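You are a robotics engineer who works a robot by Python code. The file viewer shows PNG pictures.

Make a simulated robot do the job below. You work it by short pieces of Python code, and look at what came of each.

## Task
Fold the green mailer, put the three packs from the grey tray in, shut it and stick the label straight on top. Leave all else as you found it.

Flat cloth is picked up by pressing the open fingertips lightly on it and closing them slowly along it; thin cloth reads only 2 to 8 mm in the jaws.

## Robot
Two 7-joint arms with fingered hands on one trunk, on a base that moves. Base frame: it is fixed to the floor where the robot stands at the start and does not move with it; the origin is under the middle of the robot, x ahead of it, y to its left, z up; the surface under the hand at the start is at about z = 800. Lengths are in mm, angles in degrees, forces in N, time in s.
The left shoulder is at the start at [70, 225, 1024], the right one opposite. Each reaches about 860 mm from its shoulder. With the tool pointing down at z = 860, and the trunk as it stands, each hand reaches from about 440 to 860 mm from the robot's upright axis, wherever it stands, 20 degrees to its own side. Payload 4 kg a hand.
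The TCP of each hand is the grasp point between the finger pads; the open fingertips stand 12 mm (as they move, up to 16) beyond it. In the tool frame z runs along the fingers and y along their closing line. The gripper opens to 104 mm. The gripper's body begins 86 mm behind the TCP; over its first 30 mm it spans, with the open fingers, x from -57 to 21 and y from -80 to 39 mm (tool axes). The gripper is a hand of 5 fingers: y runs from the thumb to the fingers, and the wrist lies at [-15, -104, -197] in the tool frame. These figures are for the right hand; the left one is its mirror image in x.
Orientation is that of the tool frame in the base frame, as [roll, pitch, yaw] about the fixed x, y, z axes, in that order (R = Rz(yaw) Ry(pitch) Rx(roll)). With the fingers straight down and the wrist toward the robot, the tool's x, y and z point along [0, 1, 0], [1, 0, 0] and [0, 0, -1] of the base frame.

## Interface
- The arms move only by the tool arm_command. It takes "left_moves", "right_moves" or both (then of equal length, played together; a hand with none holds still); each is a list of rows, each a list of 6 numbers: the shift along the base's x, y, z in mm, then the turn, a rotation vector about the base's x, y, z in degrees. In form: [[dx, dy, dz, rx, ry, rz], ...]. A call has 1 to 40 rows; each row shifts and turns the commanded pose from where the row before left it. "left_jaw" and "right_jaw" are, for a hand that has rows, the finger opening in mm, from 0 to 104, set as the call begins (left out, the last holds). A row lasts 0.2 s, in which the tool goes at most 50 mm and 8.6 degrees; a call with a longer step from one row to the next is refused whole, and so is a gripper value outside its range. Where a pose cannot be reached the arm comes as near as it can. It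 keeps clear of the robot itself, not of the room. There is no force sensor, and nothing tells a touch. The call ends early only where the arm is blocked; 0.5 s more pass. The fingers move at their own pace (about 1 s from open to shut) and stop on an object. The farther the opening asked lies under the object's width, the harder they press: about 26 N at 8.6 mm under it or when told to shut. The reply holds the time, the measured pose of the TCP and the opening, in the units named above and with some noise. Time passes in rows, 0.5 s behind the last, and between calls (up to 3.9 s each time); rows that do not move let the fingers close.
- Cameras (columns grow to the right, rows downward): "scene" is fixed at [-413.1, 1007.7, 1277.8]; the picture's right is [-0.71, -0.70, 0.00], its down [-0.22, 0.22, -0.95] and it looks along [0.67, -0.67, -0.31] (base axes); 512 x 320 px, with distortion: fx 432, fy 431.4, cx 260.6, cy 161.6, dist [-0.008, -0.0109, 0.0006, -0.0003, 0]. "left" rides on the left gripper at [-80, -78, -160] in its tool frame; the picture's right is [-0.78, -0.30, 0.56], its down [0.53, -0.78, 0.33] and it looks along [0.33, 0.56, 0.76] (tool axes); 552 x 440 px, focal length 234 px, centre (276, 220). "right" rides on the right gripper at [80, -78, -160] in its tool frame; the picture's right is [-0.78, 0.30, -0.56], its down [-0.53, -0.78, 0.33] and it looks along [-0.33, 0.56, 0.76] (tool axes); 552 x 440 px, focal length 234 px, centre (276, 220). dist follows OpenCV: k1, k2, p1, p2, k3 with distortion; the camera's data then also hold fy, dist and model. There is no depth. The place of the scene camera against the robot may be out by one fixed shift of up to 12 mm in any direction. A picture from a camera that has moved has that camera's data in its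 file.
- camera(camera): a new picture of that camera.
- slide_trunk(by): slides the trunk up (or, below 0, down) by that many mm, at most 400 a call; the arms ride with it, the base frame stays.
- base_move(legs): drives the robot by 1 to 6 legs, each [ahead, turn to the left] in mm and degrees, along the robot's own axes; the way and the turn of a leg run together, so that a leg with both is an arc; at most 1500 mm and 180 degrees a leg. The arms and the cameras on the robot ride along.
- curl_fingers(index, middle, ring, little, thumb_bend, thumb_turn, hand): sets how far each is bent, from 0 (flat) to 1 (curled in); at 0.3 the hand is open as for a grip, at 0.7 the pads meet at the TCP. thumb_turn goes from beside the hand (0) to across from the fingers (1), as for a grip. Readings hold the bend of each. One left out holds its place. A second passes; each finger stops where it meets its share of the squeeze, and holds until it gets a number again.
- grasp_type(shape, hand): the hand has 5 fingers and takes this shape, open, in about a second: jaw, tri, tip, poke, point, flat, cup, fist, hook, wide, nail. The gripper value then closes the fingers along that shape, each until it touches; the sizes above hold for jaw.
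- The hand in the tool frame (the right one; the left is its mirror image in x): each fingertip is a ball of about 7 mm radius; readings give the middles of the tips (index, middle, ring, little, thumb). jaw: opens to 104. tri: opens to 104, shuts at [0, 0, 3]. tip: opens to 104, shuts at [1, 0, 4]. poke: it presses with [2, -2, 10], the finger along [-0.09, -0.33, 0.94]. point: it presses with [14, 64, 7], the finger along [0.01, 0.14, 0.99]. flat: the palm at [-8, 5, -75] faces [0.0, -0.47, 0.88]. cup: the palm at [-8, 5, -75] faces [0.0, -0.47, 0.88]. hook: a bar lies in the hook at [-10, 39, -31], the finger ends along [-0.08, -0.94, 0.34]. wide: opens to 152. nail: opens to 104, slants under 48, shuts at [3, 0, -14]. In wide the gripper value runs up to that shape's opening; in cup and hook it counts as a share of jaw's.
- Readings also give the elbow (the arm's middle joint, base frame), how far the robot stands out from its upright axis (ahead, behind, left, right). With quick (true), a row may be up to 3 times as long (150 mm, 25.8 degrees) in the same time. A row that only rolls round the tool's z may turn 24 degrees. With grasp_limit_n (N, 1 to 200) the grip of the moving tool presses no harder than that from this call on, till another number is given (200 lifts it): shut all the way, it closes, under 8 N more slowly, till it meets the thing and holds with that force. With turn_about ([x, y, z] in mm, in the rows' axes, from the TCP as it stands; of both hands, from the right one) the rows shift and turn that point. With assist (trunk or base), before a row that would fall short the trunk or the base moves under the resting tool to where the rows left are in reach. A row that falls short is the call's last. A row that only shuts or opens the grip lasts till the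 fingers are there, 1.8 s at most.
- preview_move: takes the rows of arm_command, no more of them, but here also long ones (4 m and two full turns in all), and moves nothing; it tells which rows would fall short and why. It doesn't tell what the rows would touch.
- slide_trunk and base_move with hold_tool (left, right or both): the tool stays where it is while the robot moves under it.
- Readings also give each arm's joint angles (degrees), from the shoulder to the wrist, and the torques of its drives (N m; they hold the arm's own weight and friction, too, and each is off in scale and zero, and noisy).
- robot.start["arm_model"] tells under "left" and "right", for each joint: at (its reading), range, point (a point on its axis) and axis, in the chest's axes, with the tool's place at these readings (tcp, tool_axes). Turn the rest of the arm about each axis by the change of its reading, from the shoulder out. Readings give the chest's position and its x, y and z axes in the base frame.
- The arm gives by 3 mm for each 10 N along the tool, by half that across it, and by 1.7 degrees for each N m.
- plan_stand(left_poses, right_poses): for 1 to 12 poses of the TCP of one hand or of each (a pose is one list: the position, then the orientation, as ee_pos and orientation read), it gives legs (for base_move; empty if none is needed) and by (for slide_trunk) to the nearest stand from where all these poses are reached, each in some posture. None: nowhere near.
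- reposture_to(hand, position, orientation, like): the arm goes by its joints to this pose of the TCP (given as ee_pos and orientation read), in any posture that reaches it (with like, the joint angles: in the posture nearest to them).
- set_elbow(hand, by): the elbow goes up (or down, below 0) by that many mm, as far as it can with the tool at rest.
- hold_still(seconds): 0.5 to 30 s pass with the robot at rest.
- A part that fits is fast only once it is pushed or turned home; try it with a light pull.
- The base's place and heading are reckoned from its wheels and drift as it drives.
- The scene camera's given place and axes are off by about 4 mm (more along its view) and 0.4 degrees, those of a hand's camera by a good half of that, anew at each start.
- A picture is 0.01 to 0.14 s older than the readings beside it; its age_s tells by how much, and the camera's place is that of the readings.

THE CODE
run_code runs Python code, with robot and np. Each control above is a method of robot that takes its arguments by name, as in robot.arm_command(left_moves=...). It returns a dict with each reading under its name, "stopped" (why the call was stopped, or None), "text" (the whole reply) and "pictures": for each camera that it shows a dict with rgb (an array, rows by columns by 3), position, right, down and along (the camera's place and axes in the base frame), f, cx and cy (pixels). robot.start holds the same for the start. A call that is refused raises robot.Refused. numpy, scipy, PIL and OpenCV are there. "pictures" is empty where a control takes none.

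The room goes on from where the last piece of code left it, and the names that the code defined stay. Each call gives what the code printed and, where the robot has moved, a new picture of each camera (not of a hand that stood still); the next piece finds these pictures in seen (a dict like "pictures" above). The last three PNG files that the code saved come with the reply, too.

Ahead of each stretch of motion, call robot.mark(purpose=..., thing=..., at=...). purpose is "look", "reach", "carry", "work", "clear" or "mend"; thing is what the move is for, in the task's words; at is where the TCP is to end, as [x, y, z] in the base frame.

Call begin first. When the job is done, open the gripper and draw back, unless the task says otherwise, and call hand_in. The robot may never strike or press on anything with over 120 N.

Request:
begin()

```text
The code runs in /workdir/runs/start0.
time_s: 0.0
left_ee_pos: [486.4, 71.4, 925.5]
left_orientation: [-179.9, 0.1, 90.0]
left_finger_gap: 103.6
left_shape: jaw
left_bend: [0.3, 0.3, 0.3, 0.3, 0.3, 0.97]
left_fingertips: [[-6.7, 58.6, 3.3], [10.6, 59.3, 3.9], [28.4, 60.1, -1.1], [42.9, 57.1, -18.8], [0.5, -59.7, 1.7]]
left_joint angles: [75.9, 25.2, -55.1, 119.7, 51.1, -115.2, 70.9]
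left_joint torques: [15.25, -0.4, 5.23, 0.0, -0.68, 0.18, -0.06]
left_elbow: [369.8, 348.4, 960.7]
right_ee_pos: [386.1, -330.7, 917.2]
right_orientation: [180.0, 0.0, 90.1]
right_finger_gap: 103.7
right_shape: jaw
right_bend: [0.3, 0.3, 0.3, 0.3, 0.3, 0.97]
right_fingertips: [[6.2, 57.4, 2.6], [-11.2, 58.8, 4.2], [-28.7, 59.0, 0.0], [-43.6, 57.8, -18.9], [-0.4, -59.1, 1.9]]
right_joint angles: [11.3, 145.5, -18.0, 139.4, 98.2, -20.8, 48.1]
right_joint torques: [4.48, 7.01, 3.49, -4.3, -0.17, 0.53, -0.03]
right_elbow: [37.3, -416.4, 1292.1]
trunk travel left (down, up): [-519.0, 421.0]
robot x, y, heading: [-0.5, -0.1, 0.1]
stands out: [564.0, 270.0, 425.0, 492.0]
chest position: [-0.1, -0.8, 1023.8]
chest axes: [[1.0, 0.0, -0.0001], [0.0, 1.0, 0.0001], [0.0001, -0.0001, 1.0]]
at 0 s; pictures: scene, right, left
```

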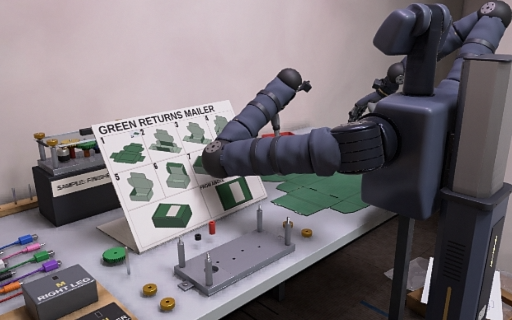

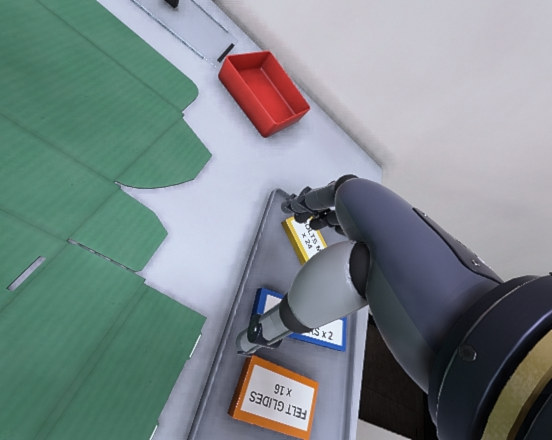

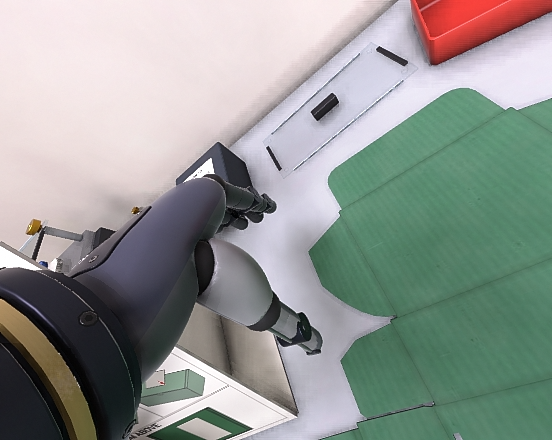

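```python
from PIL import Image
import cv2, os
print(robot.start.keys())
for k,v in robot.start['pictures'].items():
    print(k,{a:(b if a!='rgb' else b.shape) for a,b in v.items()})
print(robot.start['arm_model'])
P=robot.start['pictures']
def up(im,s,name,box=None):
    a=im['rgb'] if isinstance(im,dict) else im
    if box: a=a[box[1]:box[3],box[0]:box[2]]
    Image.fromarray(cv2.resize(np.ascontiguousarray(a),None,fx=s,fy=s,interpolation=cv2.INTER_CUBIC)).save(name)
up(P['scene'],6,'s.png',(80,90,290,260))
up(P['left'],2.5,'l.png');up(P['right'],2.5,'r.png')
print(os.getcwd(),os.listdir('.'))
```

```text
dict_keys(['stopped', 'text', 'time_s', 'left_ee_pos', 'left_orientation', 'left_finger_gap', 'left_shape', 'left_bend', 'left_fingertips', 'left_joint angles', 'left_joint torques', 'left_elbow', 'right_ee_pos', 'right_orientation', 'right_finger_gap', 'right_shape', 'right_bend', 'right_fingertips', 'right_joint angles', 'right_joint torques', 'right_elbow', 'trunk travel left (down, up)', 'robot x, y, heading', 'stands out', 'chest position', 'chest axes', 'pictures', 'arm_model'])
scene {'position': array([-413.1, 1007.7, 1277.8]), 'right': array([-0.7103, -0.7039,  0.    ]), 'down': array([-0.2207,  0.2227, -0.9496]), 'along': array([ 0.6685, -0.6745, -0.3135]), 'f': 432.0, 'cx': 260.6, 'cy': 161.6, 'fy': 431.4, 'dist': array([-0.008 , -0.0109,  0.0006, -0.0003,  0.    ]), 'model': 'radial', 'age_s': 0.111, 'rgb': (320, 512, 3)}
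right {'position': array([ 308.2, -249.8, 1077.2]), 'right': array([ 0.2962, -0.777 ,  0.5554]), 'down': array([-0.777 , -0.5342, -0.3329]), 'along': array([ 0.5555, -0.3329, -0.7619]), 'f': 234.0, 'cx': 276.0, 'cy': 220.0, 'age_s': 0.098, 'rgb': (440, 552, 3)}
left {'position': array([ 409.3,   -9.1, 1086. ]), 'right': array([-0.2955, -0.7772, -0.5556]), 'down': array([-0.7781,  0.5332, -0.3319]), 'along': array([ 0.5542,  0.3342, -0.7624]), 'f': 234.0, 'cx': 276.0, 'cy': 220.0, 'age_s': 0.095, 'rgb': (440, 552, 3)}
{'left': {'at': [75.88, 25.2, -55.06, 119.69, 51.09, -115.17, 70.9], 'range': [[-66.0, 170.0], [-23.0, 147.0], [-147.0, 147.0], [2.0, 144.0], [-164.0, 164.0], [-115.0, 115.0], [-172.0, 172.0]], 'point': [[69.9, 155.1, 0.1], [69.9, 225.1, 0.1], [156.7, 267.2, -21.8], [369.0, 350.7, -63.4], [387.1, 265.9, -11.2], [383.0, 85.7, 98.0], [416.1, 85.7, 54.1]], 'axis': [[0.0, -1.0, 0.0001], [0.2439, 0.0001, 0.9698], [-0.8775, -0.4257, 0.2207], [0.0366, -0.5183, -0.8544], [0.0193, 0.8552, -0.5179], [-0.7545, -0.3274, -0.5687], [-0.6019, 0.0, 0.7986]], 'slides': [False, False, False, False, False, False, False], 'tcp': [487.5, 70.7, -99.2], 'tool_axes': [[-0.0001, 1.0, -0.0001], [1.0, 0.0001, 0.0001], [0.0001, -0.0001, -1.0]]}, 'right': {'at': [11.33, 145.46, -18.0, 139.4, 98.21, -20.84, 48.07], 'range': [[-66.0, 170.0], [-23.0, 147.0], [-147.0, 147.0], [2.0, 144.0], [-164.0, 164.0], [-115.0, 115.0], [-172.0, 172.0]], 'point': [[69.9, -154.9, 0.1], [69.9, -224.9, 0.1], [53.8, -281.1, 80.1], [35.8, -417.1, 266.9], [123.0, -402.1, 217.8], [281.5, -346.3, 90.6], [314.6, -346.3, 46.7]], 'axis': [[0.0, -1.0, 0.0001], [-0.9805, 0.0, -0.1966], [-0.1619, -0.567, 0.8077], [0.197, 0.7834, 0.5894], [0.7522, 0.2648, -0.6034], [0.5942, -0.6684, 0.4474], [0.6016, 0.0002, -0.7988]],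 'slides': [False, False, False, False, False, False, False], 'tcp': [385.9, -331.2, -106.7], 'tool_axes': [[0.0, 1.0, 0.0002], [1.0, 0.0, -0.0002], [-0.0002, 0.0002, -1.0]]}}
/workdir/runs/start0 ['now.json', '.link', 'r.png', '.new', '.mark', 's.png', '.shown', 'l.png', 'printed.txt', 'pics']
at 0 s; pictures: s.png, l.png, r.png
```

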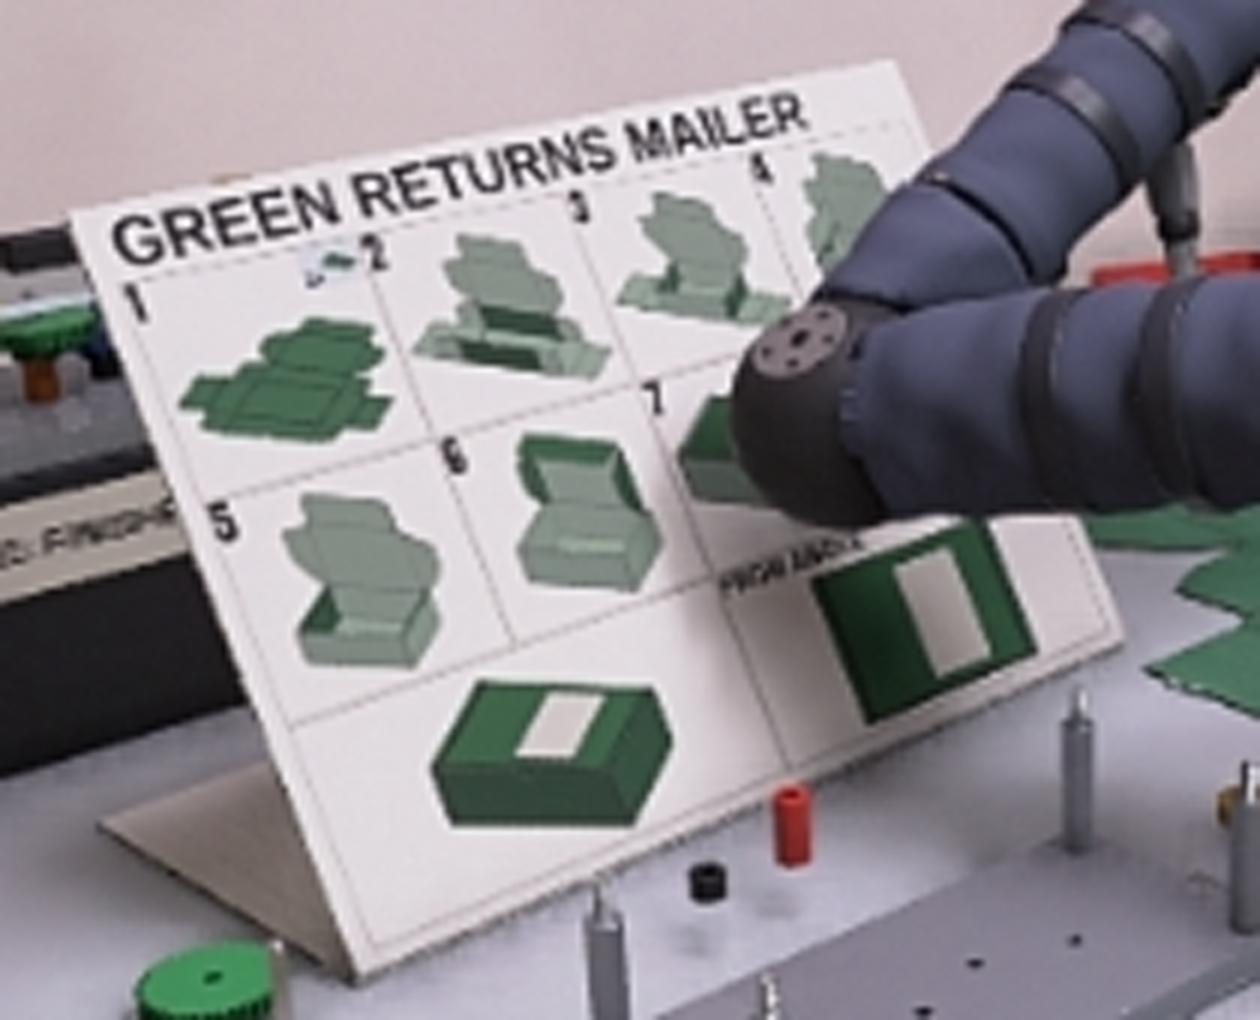

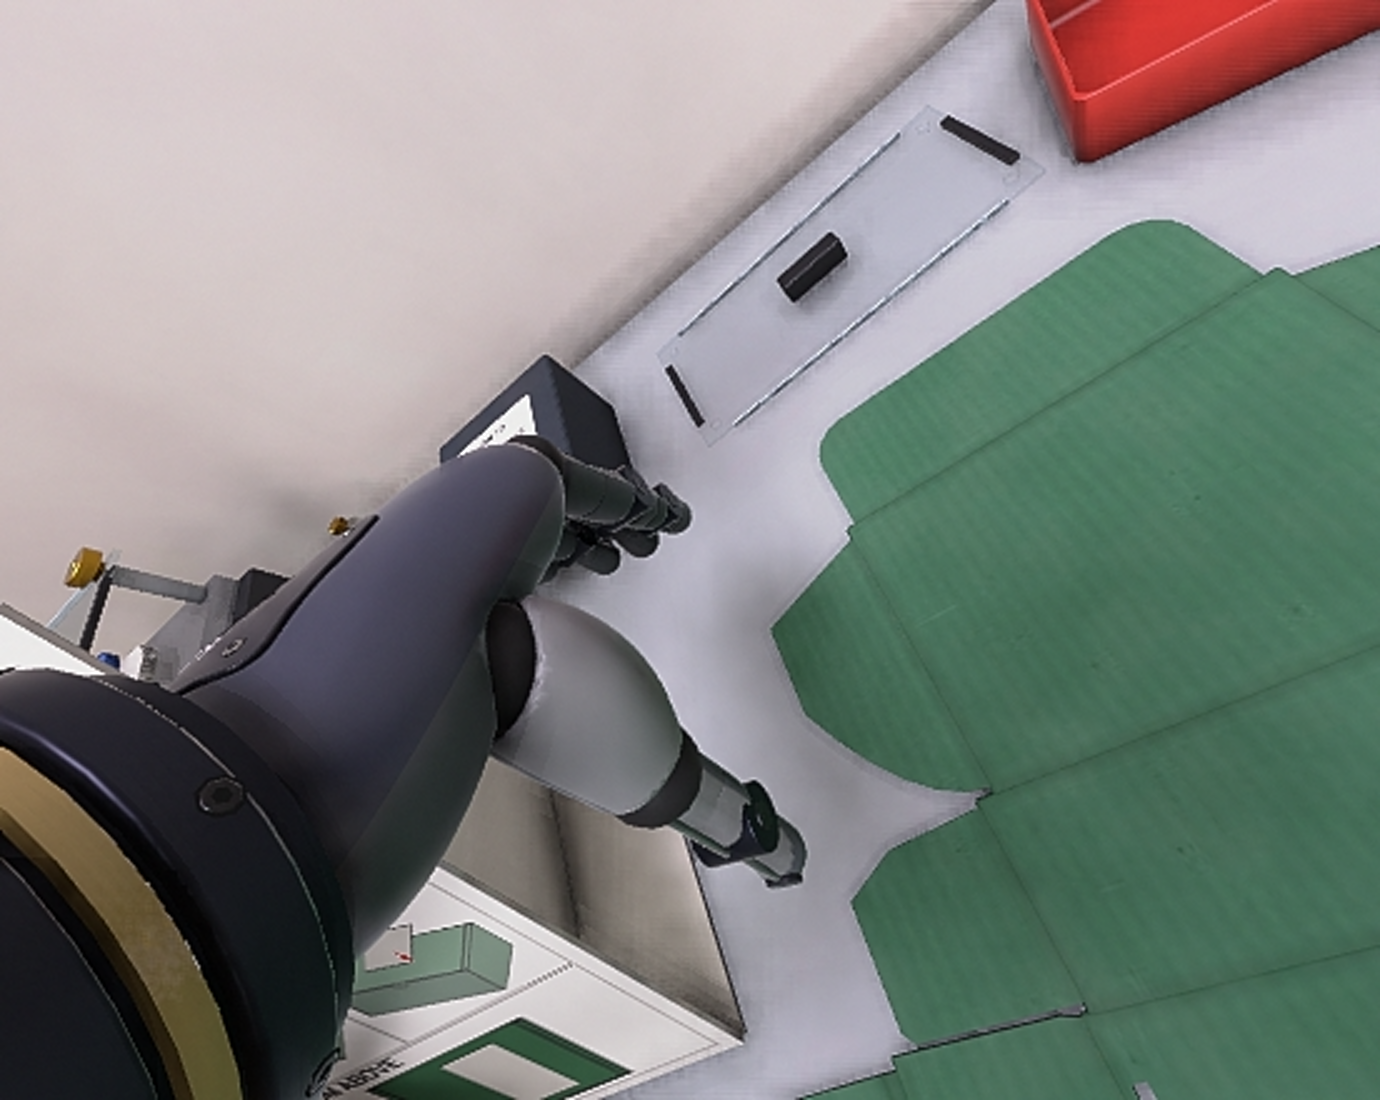

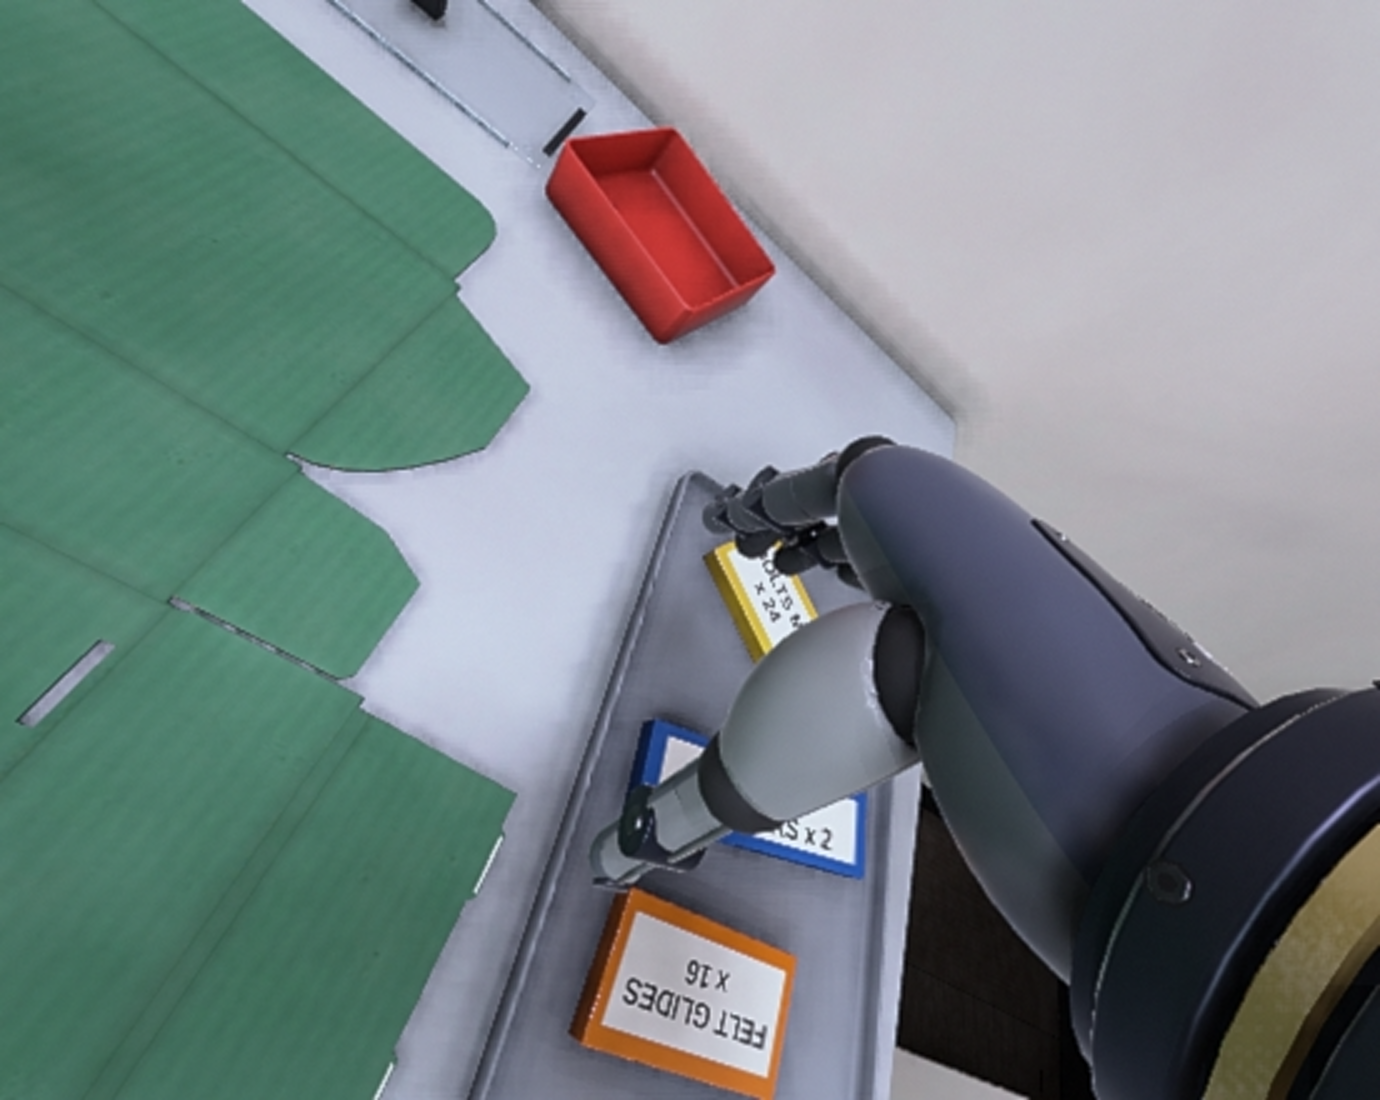

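```python
from scipy.spatial.transform import Rotation as Rot
from PIL import ImageDraw
def proj(c,p):
    p=np.asarray(p,float); d=p-c['position']
    x=d@c['right']; y=d@c['down']; z=d@c['along']
    z=np.where(z<1,np.nan,z)
    x=x/z;y=y/z
    if 'dist' in c and c['dist'] is not None:
        k1,k2,p1,p2,k3=c['dist']; r2=x*x+y*y
        s=1+k1*r2+k2*r2*r2+k3*r2**3
        x,y=x*s+2*p1*x*y+p2*(r2+2*x*x), y*s+p1*(r2+2*y*y)+2*p2*x*y
    return np.stack([c['cx']+c['f']*x,c['cy']+c.get('fy',c['f'])*y],-1)
def ray(c,u,v):
    x=(u-c['cx'])/c['f'];y=(v-c['cy'])/c.get('fy',c['f'])
    if 'dist' in c and c['dist'] is not None:
        x,y=cv2.undistortPoints(np.array([[[x,y]]],float),np.eye(3),np.array(c['dist']))[0,0]
    d=c['along']+x*c['right']+y*c['down'];return d/np.linalg.norm(d)
def onz(c,u,v,z=800):
    d=ray(c,u,v);return c['position']+d*(z-c['position'][2])/d[2]
def tri(obs):
    A=np.zeros((3,3));b=np.zeros(3)
    for c,u,v in obs:
        d=ray(c,u,v);M=np.eye(3)-np.outer(d,d);A+=M;b+=M@c['position']
    p=np.linalg.solve(A,b)
    return p,[np.round(proj(c,p)-[u,v],1) for c,u,v in obs]
def ortho(c,z=800,xr=(150,850),yr=(-550,350),s=1.5,name=None,grid=50):
    xs=xr[1]-(np.arange(int((xr[1]-xr[0])*s))+.5)/s
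    ys=yr[1]-(np.arange(int((yr[1]-yr[0])*s))+.5)/s
    Y,X=np.meshgrid(ys,xs)
    uv=proj(c,np.stack([X,Y,np.full_like(X,z)],-1))
    uv=np.nan_to_num(uv,nan=-100).astype('float32')
    im=cv2.remap(np.ascontiguousarray(c['rgb']),uv[...,0],uv[...,1],cv2.INTER_CUBIC)
    I=Image.fromarray(im)
    if grid:
        D=ImageDraw.Draw(I,'RGBA')
        for x in range(int(np.ceil(xr[0]/grid))*grid,xr[1]+1,grid):
            v=(xr[1]-x)*s;D.line([0,v,I.width,v],fill=(255,255,0,70));D.text((2,v),str(x),fill=(255,0,0))
        for y in range(int(np.ceil(yr[0]/grid))*grid,yr[1]+1,grid):
            u=(yr[1]-y)*s;D.line([u,0,u,I.height],fill=(255,255,0,70));D.text((u,2),str(y),fill=(255,0,0))
    if name:I.save(name)
    return I
ortho(P['left'],name='l.png');ortho(P['right'],name='r.png');ortho(P['scene'],name='s.png',xr=(100,900),yr=(-550,750),s=1.1)
```

```text
at 0 s; pictures: l.png, r.png, s.png
```

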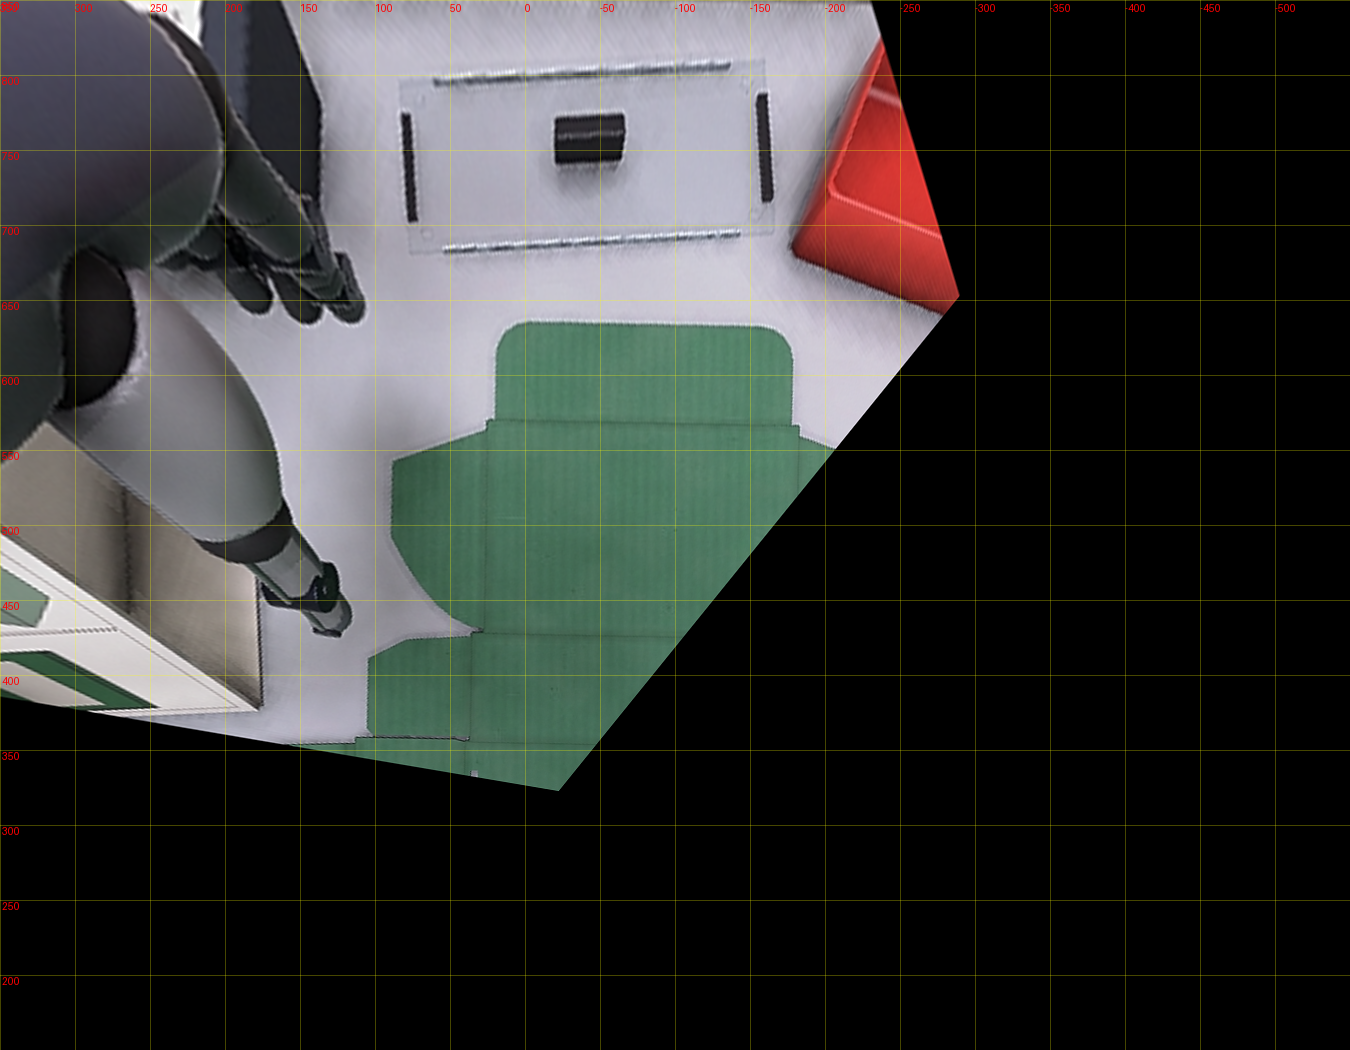

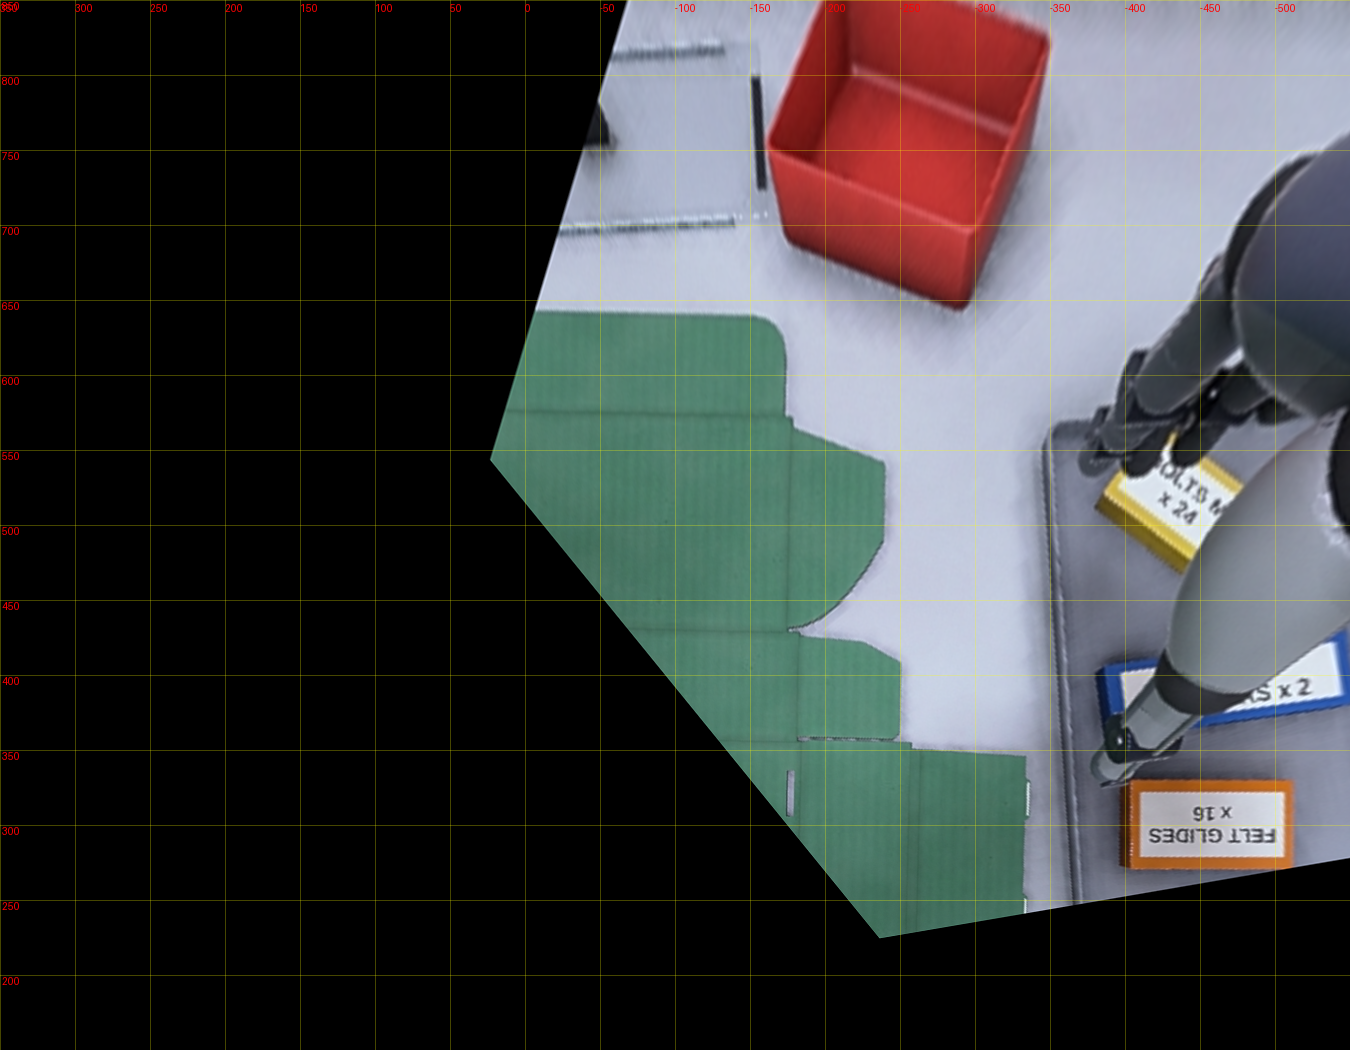

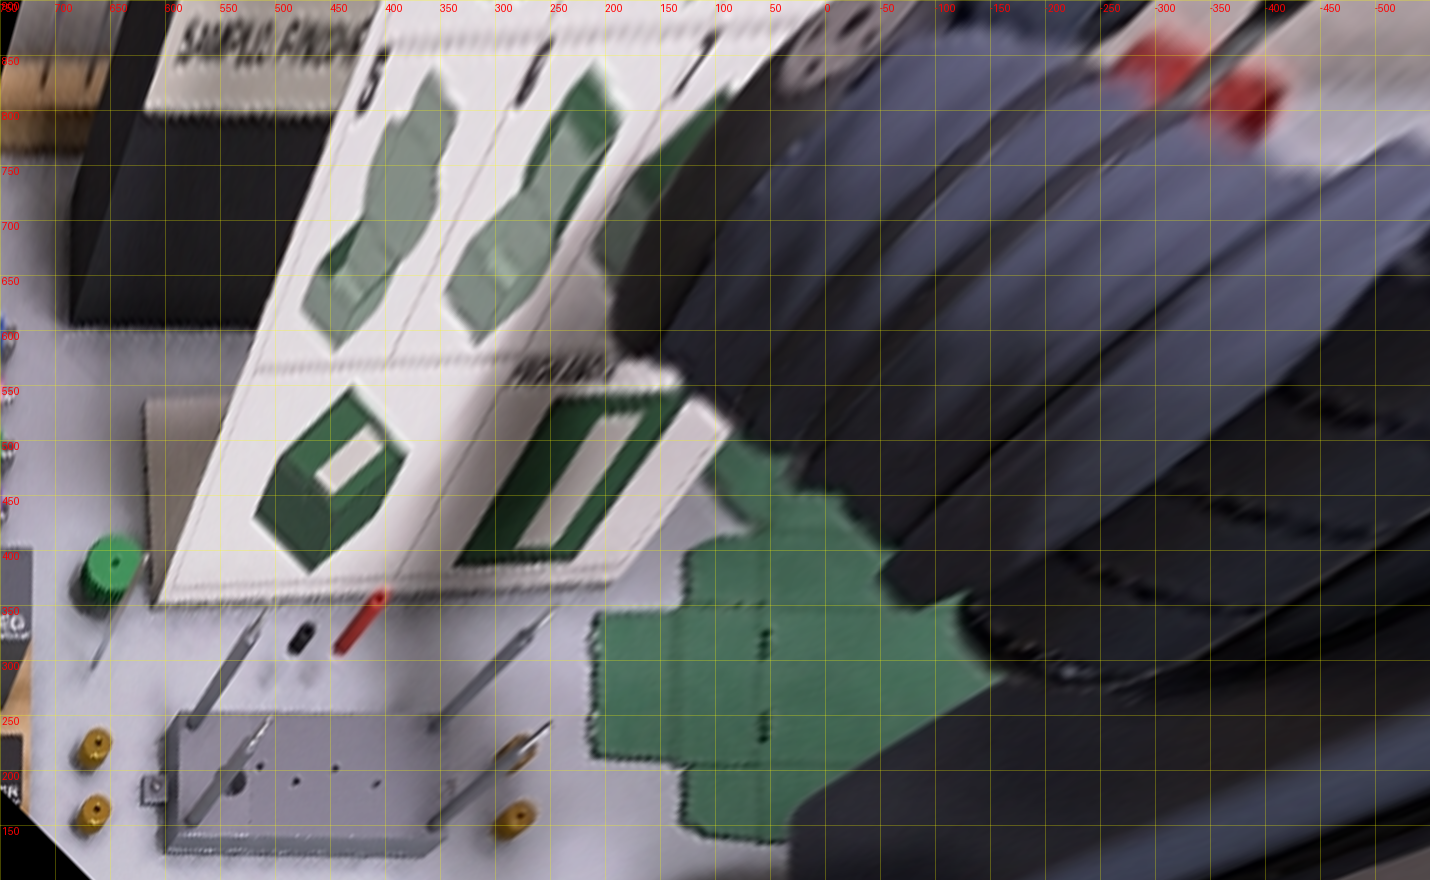

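```python
def cam(n,k=1):
    rs=[robot.camera(camera=n) for _ in range(k)]
    c=dict(rs[-1]['pictures'][n])
    c['rgb']=np.mean([r['pictures'][n]['rgb'] for r in rs],0).round().astype('uint8')
    for a in ['position','right','down','along']:
        c[a]=np.mean([r['pictures'][n][a] for r in rs],0)
    global last
    last=rs[-1]
    return c
S0=cam('scene',6);L0=cam('left',4);R0=cam('right',4)
print(last['text'])
up(S0,3,'s.png');up(L0,8,'l.png',(130,120,290,230));up(L0,7,'r.png',(110,330,310,440))
```

```text
taken
at 0 s; pictures: s.png, l.png, r.png
```

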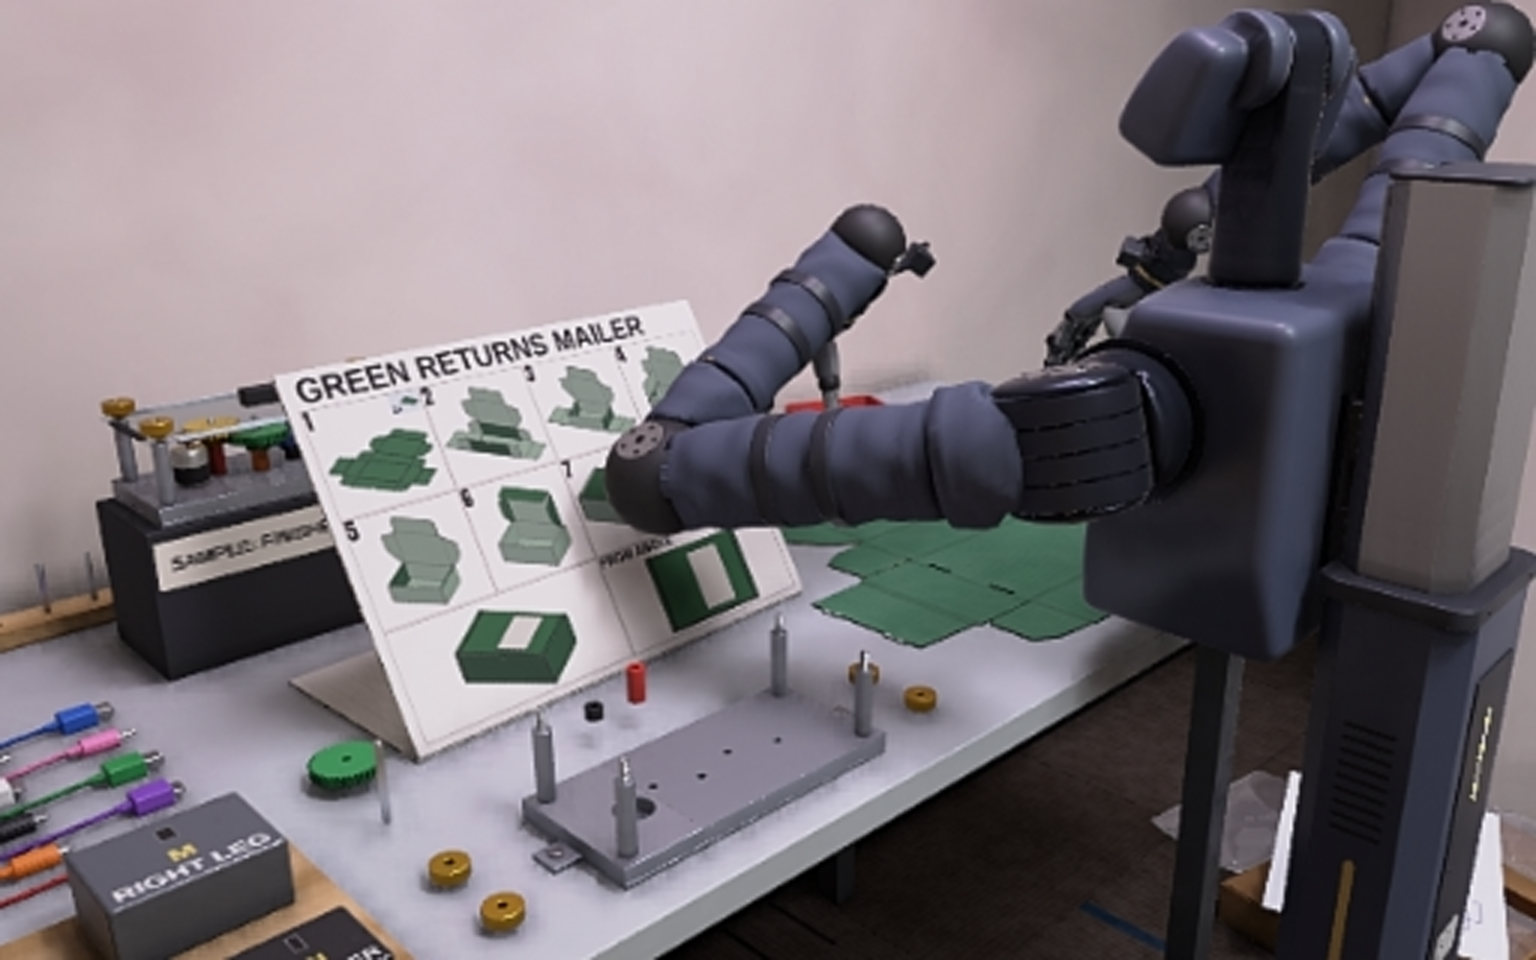

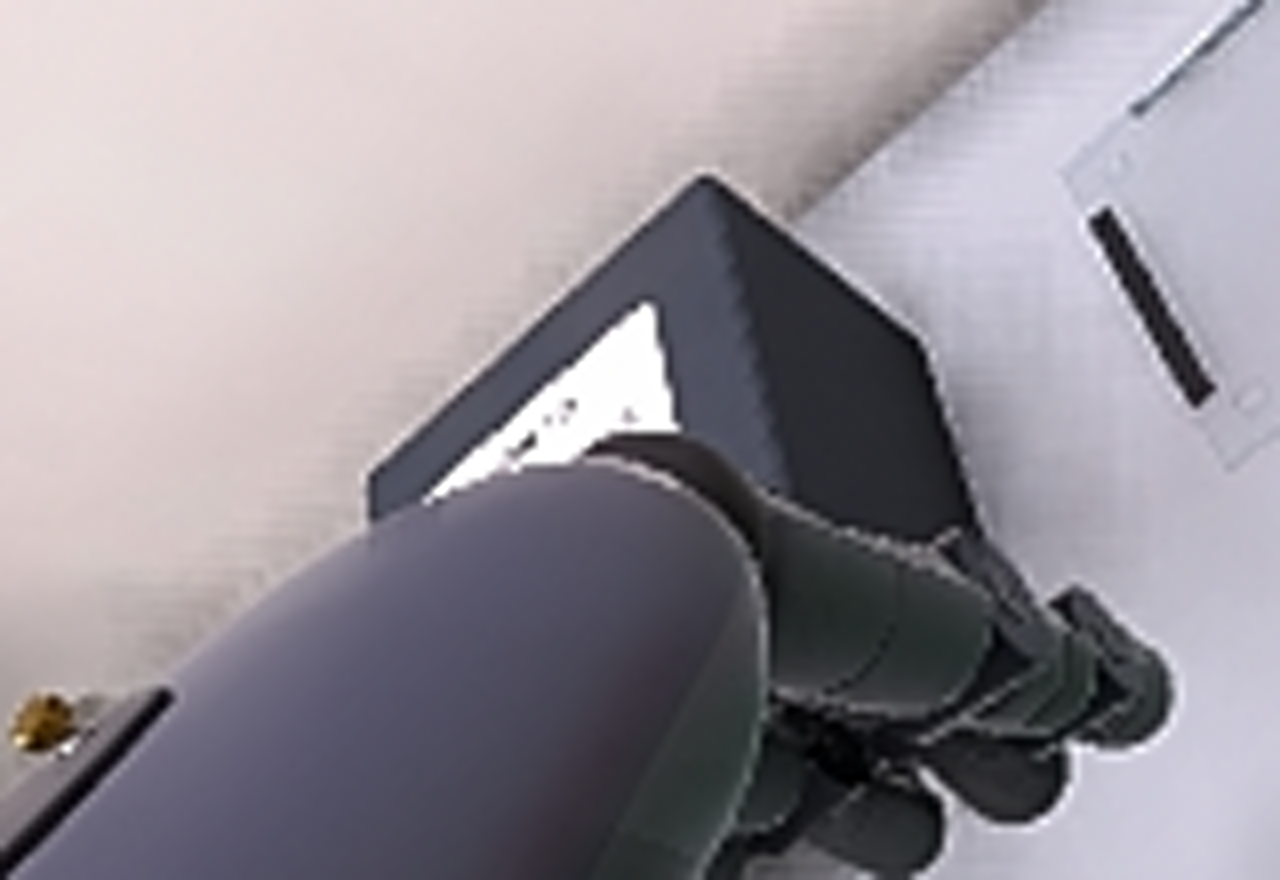

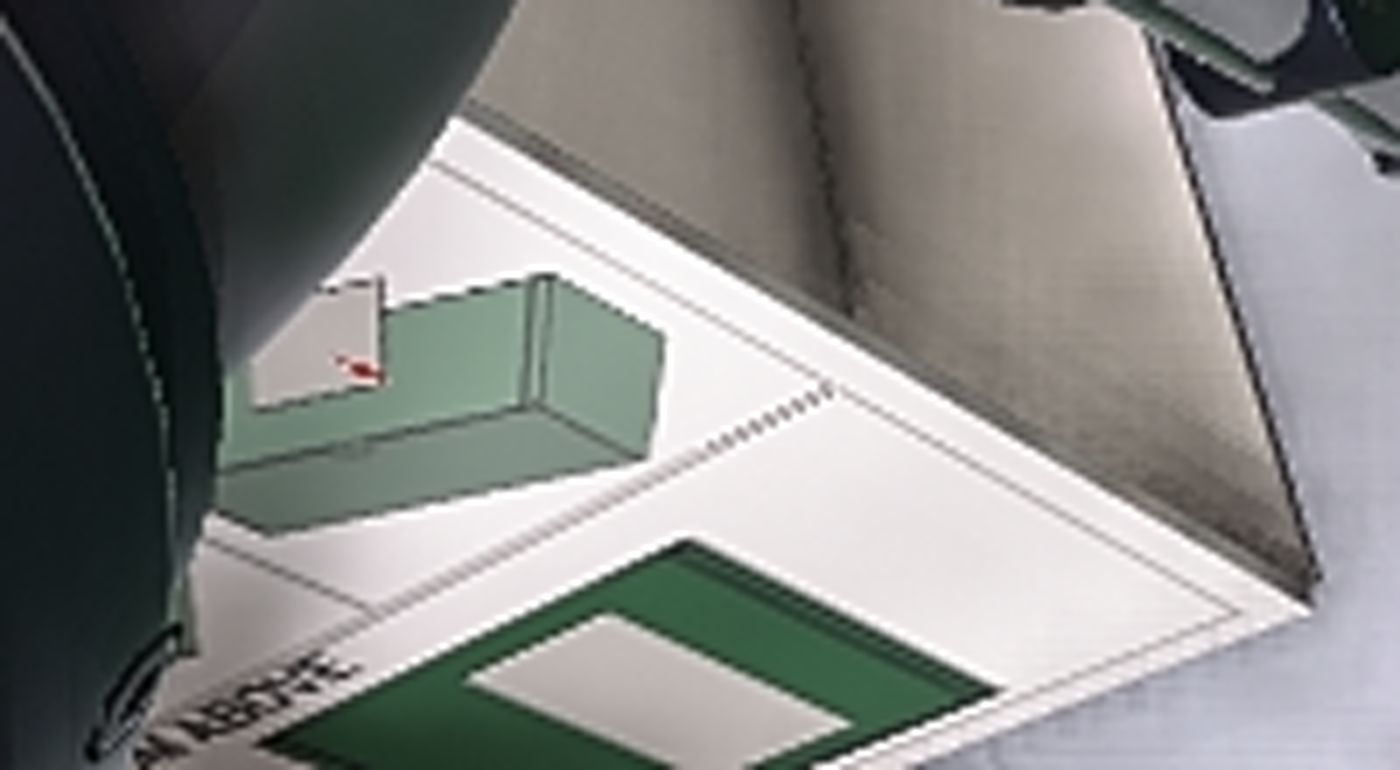

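```python
from scipy.optimize import least_squares
AM=robot.start['arm_model']
def fk(h,q,full=False):
    m=AM[h];R=np.eye(3);t=np.zeros(3);pts=[]
    for i in range(7):
        p=np.array(m['point'][i]);a=np.array(m['axis'][i]);a=a/np.linalg.norm(a)
        pts.append(R@p+t)
        Ri=Rot.from_rotvec(a*np.radians(q[i]-m['at'][i])).as_matrix()
        t=R@(p-Ri@p)+t;R=R@Ri
    T=np.array(m['tool_axes']).T
    if full:return R@np.array(m['tcp'])+t,R@T,pts
    return R@np.array(m['tcp'])+t,R@T
def E(r,p,y):return Rot.from_euler('xyz',[r,p,y],degrees=True).as_matrix()
def eul(R):return Rot.from_matrix(R).as_euler('xyz',degrees=True)
def ik(h,p,R,chest,q0=None,w=0.02):
    m=AM[h];lo,hi=np.array(m['range']).T
    q0=np.clip(np.array(m['at'] if q0 is None else q0,float),lo+1,hi-1)
    def f(q):
        a,b=fk(h,q)
        return np.r_[a+chest-p,Rot.from_matrix(b@R.T).as_rotvec()*200,w*(q-q0)]
    s=least_squares(f,q0,bounds=(lo,hi),max_nfev=60)
    return s.x,np.linalg.norm(s.fun[:6]),fk(h,s.x,True)[2][3]+chest
for B,H in [(150,1200),(220,1200),(220,1280),(280,1200)]:
    print(B,H)
    ch=np.array([-B,0,H])
    for h,p,y in [('right',(150,-73,810),90),('right',(150,-73,810),120),('left',(260,0,810),45),('left',(283,180,810),0),('right',(283,-320,810),180),('right',(400,-230,810),180),('right',(480,-230,810),150),('right',(620,-73,810),90),('right',(300,-440,820),90)]:
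        q,e,el=ik(h,np.array(p),E(180,0,y),ch,q0=[20,70,-40,100,50,-50,50])
        print('  ',h,p,y,q.round(),round(e,1),el.round())
for uv in [(410,293),(430,260),(395,272),(490,300)]: print(onz(S0,*uv,0).round())
print(onz(S0,195,319,800),onz(S0,375,210,800))
```

```text
150 1200
   right (150, -73, 810) 90 [   9.   30.  -68.  138.  -15. -100.   67.] 0.0 [ -25. -375.  911.]
   right (150, -73, 810) 120 [ 12.  42. -64. 140.   3. -78.  46.] 0.0 [ -16. -432.  951.]
   left (260, 0, 810) 45 [ 35.  30. -67. 118.  26. -68.  30.] 0.0 [ 95. 375. 963.]
   left (283, 180, 810) 0 [ 30.  49. -45. 103.  85. -69. -57.] 0.0 [  46.  465. 1011.]
   right (283, -320, 810) 180 [ 20.  59. -29.  93.  96. -77. -78.] 0.1 [-1.000e+00 -5.010e+02  1.037e+03]
   right (400, -230, 810) 180 [ 42.  37. -40.  72.  86. -81. -75.] 0.0 [ 114. -412. 1009.]
   right (480, -230, 810) 150 [ 47.  33. -42.  64.  78. -65. -51.] 0.0 [ 137. -394. 1017.]
   right (620, -73, 810) 90 [ 69.  -7. -57.  12.  35. -42.  27.] 0.3 [ 227. -166. 1092.]
   right (300, -440, 820) 90 [ 13.  86. -44. 109.  45. -31.  47.] 0.0 [ -58. -553. 1168.]
220 1200
   right (150, -73, 810) 90 [ 20.  30. -64. 130.  -3. -96.  67.] 0.0 [ -43. -375.  926.]
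   right (150, -73, 810) 120 [ 23.  41. -62. 131.  15. -74.  43.] 0.0 [ -40. -426.  962.]
   left (260, 0, 810) 45 [ 42.  27. -66. 105.  35. -63.  23.] 0.0 [ 56. 360. 980.]
   left (283, 180, 810) 0 [ 38.  40. -44.  87.  85. -75. -63.] 0.0 [  22.  426. 1002.]
   right (283, -320, 810) 180 [ 34.  48. -33.  77.  92. -84. -82.] 0.0 [ -10. -463. 1019.]
   right (400, -230, 810) 180 [ 54.  25. -38.  45.  81. -85. -87.] 0.1 [ 106. -351. 1034.]
   right (480, -230, 810) 150 [ 61.  18. -36.  29.  74. -67. -69.] 0.1 [ 135. -315. 1058.]
   right (620, -73, 810) 90 [ 70.  -8. -62.   7.  40. -31.  27.] 52.7 [ 158. -162. 1099.]
   right (300, -440, 820) 90 [ 23.  72. -41.  97.  54. -41.  29.] 0.0 [ -92. -535. 1102.]
220 1280
   right (150, -73, 810) 90 [ 12.  29. -63. 118. -11. -82.  68.] 0.0 [ -81. -371.  992.]
   right (150, -73, 810) 120 [ 15.  38. -63. 119.   7. -61.  42.] 0.0 [ -71. -416. 1022.]
   left (260, 0, 810) 45 [ 36.  25. -68.  95.  30. -52.  20.] 0.0 [  35.  348. 1035.]
   left (283, 180, 810) 0 [ 34.  35. -45.  76.  83. -69. -73.] 0.0 [  15.  404. 1056.]
   right (283, -320, 810) 180 [ 31.  42. -34.  65.  89. -79. -92.] 0.0 [  -5. -438. 1073.]
   right (400, -230, 810) 180 [  56.   15.  -33.   21.   75.  -79. -103.] 0.2 [ 125. -302. 1113.]
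   right (480, -230, 810) 150 [ 62.  11. -45.   7.  89. -56. -86.] 12.7 [ 145. -276. 1141.]
   right (620, -73, 810) 90 [ 63.  -7. -60.   7.  30. -23.  33.] 77.7 [ 145. -165. 1143.]
   right (300, -440, 820) 90 [ 21.  65. -46.  87.  48. -33.  28.] 0.0 [ -82. -517. 1142.]
280 1200
   right (150, -73, 810) 90 [ 27.  29. -62. 121.   4. -91.  66.] 0.0 [ -67. -370.  940.]
   right (150, -73, 810) 120 [ 30.  38. -61. 121.  22. -70.  39.] 0.0 [ -67. -416.  972.]
   left (260, 0, 810) 45 [ 47.  24. -65.  92.  42. -59.  16.] 0.0 [ 21. 340. 993.]
   left (283, 180, 810) 0 [ 45.  31. -43.  70.  84. -79. -71.] 0.0 [   4.  386. 1006.]
   right (283, -320, 810) 180 [ 45.  39. -35.  58.  87. -88. -88.] 0.0 [ -12. -423. 1024.]
   right (400, -230, 810) 180 [  70.   12.  -48.    7.   87.  -79. -105.] 14.8 [ 101. -279. 1103.]
   right (480, -230, 810) 150 [ 70.  11. -43.   7.  83. -58. -80.] 31.8 [ 102. -272. 1103.]
   right (620, -73, 810) 90 [ 70.  -7. -56.   7.  32. -25.  28.] 100.6 [  99. -167. 1098.]
   right (300, -440, 820) 90 [ 33.  62. -43.  84.  56. -46.  19.] 0.0 [-106. -509. 1068.]
[ 339. -794.    0.]
[  403. -1161.     0.]
[ 483. -913.    0.]
[   37. -1011.     0.]
[ 90.48315064 655.82146292 800.        ] [104.96449307  56.7352423  800.        ]
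at 0 s; pictures: none, as the robot has not moved
```

```python
LOG=[]
def keep(r):
    global st
    if 'left_ee_pos' in r: st=r
    return r
def brief(r=None):
    r=r or st
    print('t',r['time_s'],'stopped',r['stopped'])
    for h in ['left','right']:
        print(h,r[h+'_ee_pos'],r[h+'_orientation'],'gap',r[h+'_finger_gap'],r[h+'_shape'],'q',r[h+'_joint angles'],'elb',r[h+'_elbow'])
    print('base',r['robot x, y, heading'],'chest',r['chest position'])
robot.mark(purpose='reach',thing='green mailer',at=[306,71,1105])
keep(robot.slide_trunk(by=180));brief()
L1=cam('left',3);R1=cam('right',3);S1=cam('scene',4);st1=st
keep(robot.base_move(legs=[[-180,0]]));brief()
L2=cam('left',3);R2=cam('right',3);S2=cam('scene',4);st2=st
ortho(L2,name='l.png',xr=(80,850));ortho(R2,name='r.png',xr=(80,850),yr=(-650,250));up(S2,3,'s.png')
```

```text
t 2.8 stopped None
left [486.7, 71.1, 1104.6] [-179.9, 0.1, 90.0] gap 103.6 jaw q [75.9, 25.1, -55.0, 119.6, 51.1, -115.3, 70.8] elb [368.8, 349.3, 1140.0]
right [386.5, -332.3, 1097.3] [-179.9, 0.0, 90.1] gap 103.7 jaw q [11.5, 145.2, -18.0, 139.3, 98.5, -21.2, 47.7] elb [35.3, -417.0, 1469.3]
base [-0.5, -0.1, 0.1] chest [0.7, 0.6, 1202.7]
t 4.7 stopped None
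left [305.2, 69.1, 1105.3] [180.0, 0.1, 89.9] gap 103.6 jaw q [75.9, 25.1, -54.9, 119.6, 51.1, -115.3, 70.8] elb [188.4, 346.8, 1138.9]
right [202.8, -333.0, 1097.9] [179.9, 0.0, 89.8] gap 103.6 jaw q [11.6, 145.2, -17.9, 139.3, 98.6, -21.2, 47.6] elb [-148.4, -420.7, 1470.8]
base [-181.7, 1.2, 0.1] chest [-183.5, -0.6, 1203.1]
at 5 s; pictures: scene, right, left, l.png, r.png, s.png
```

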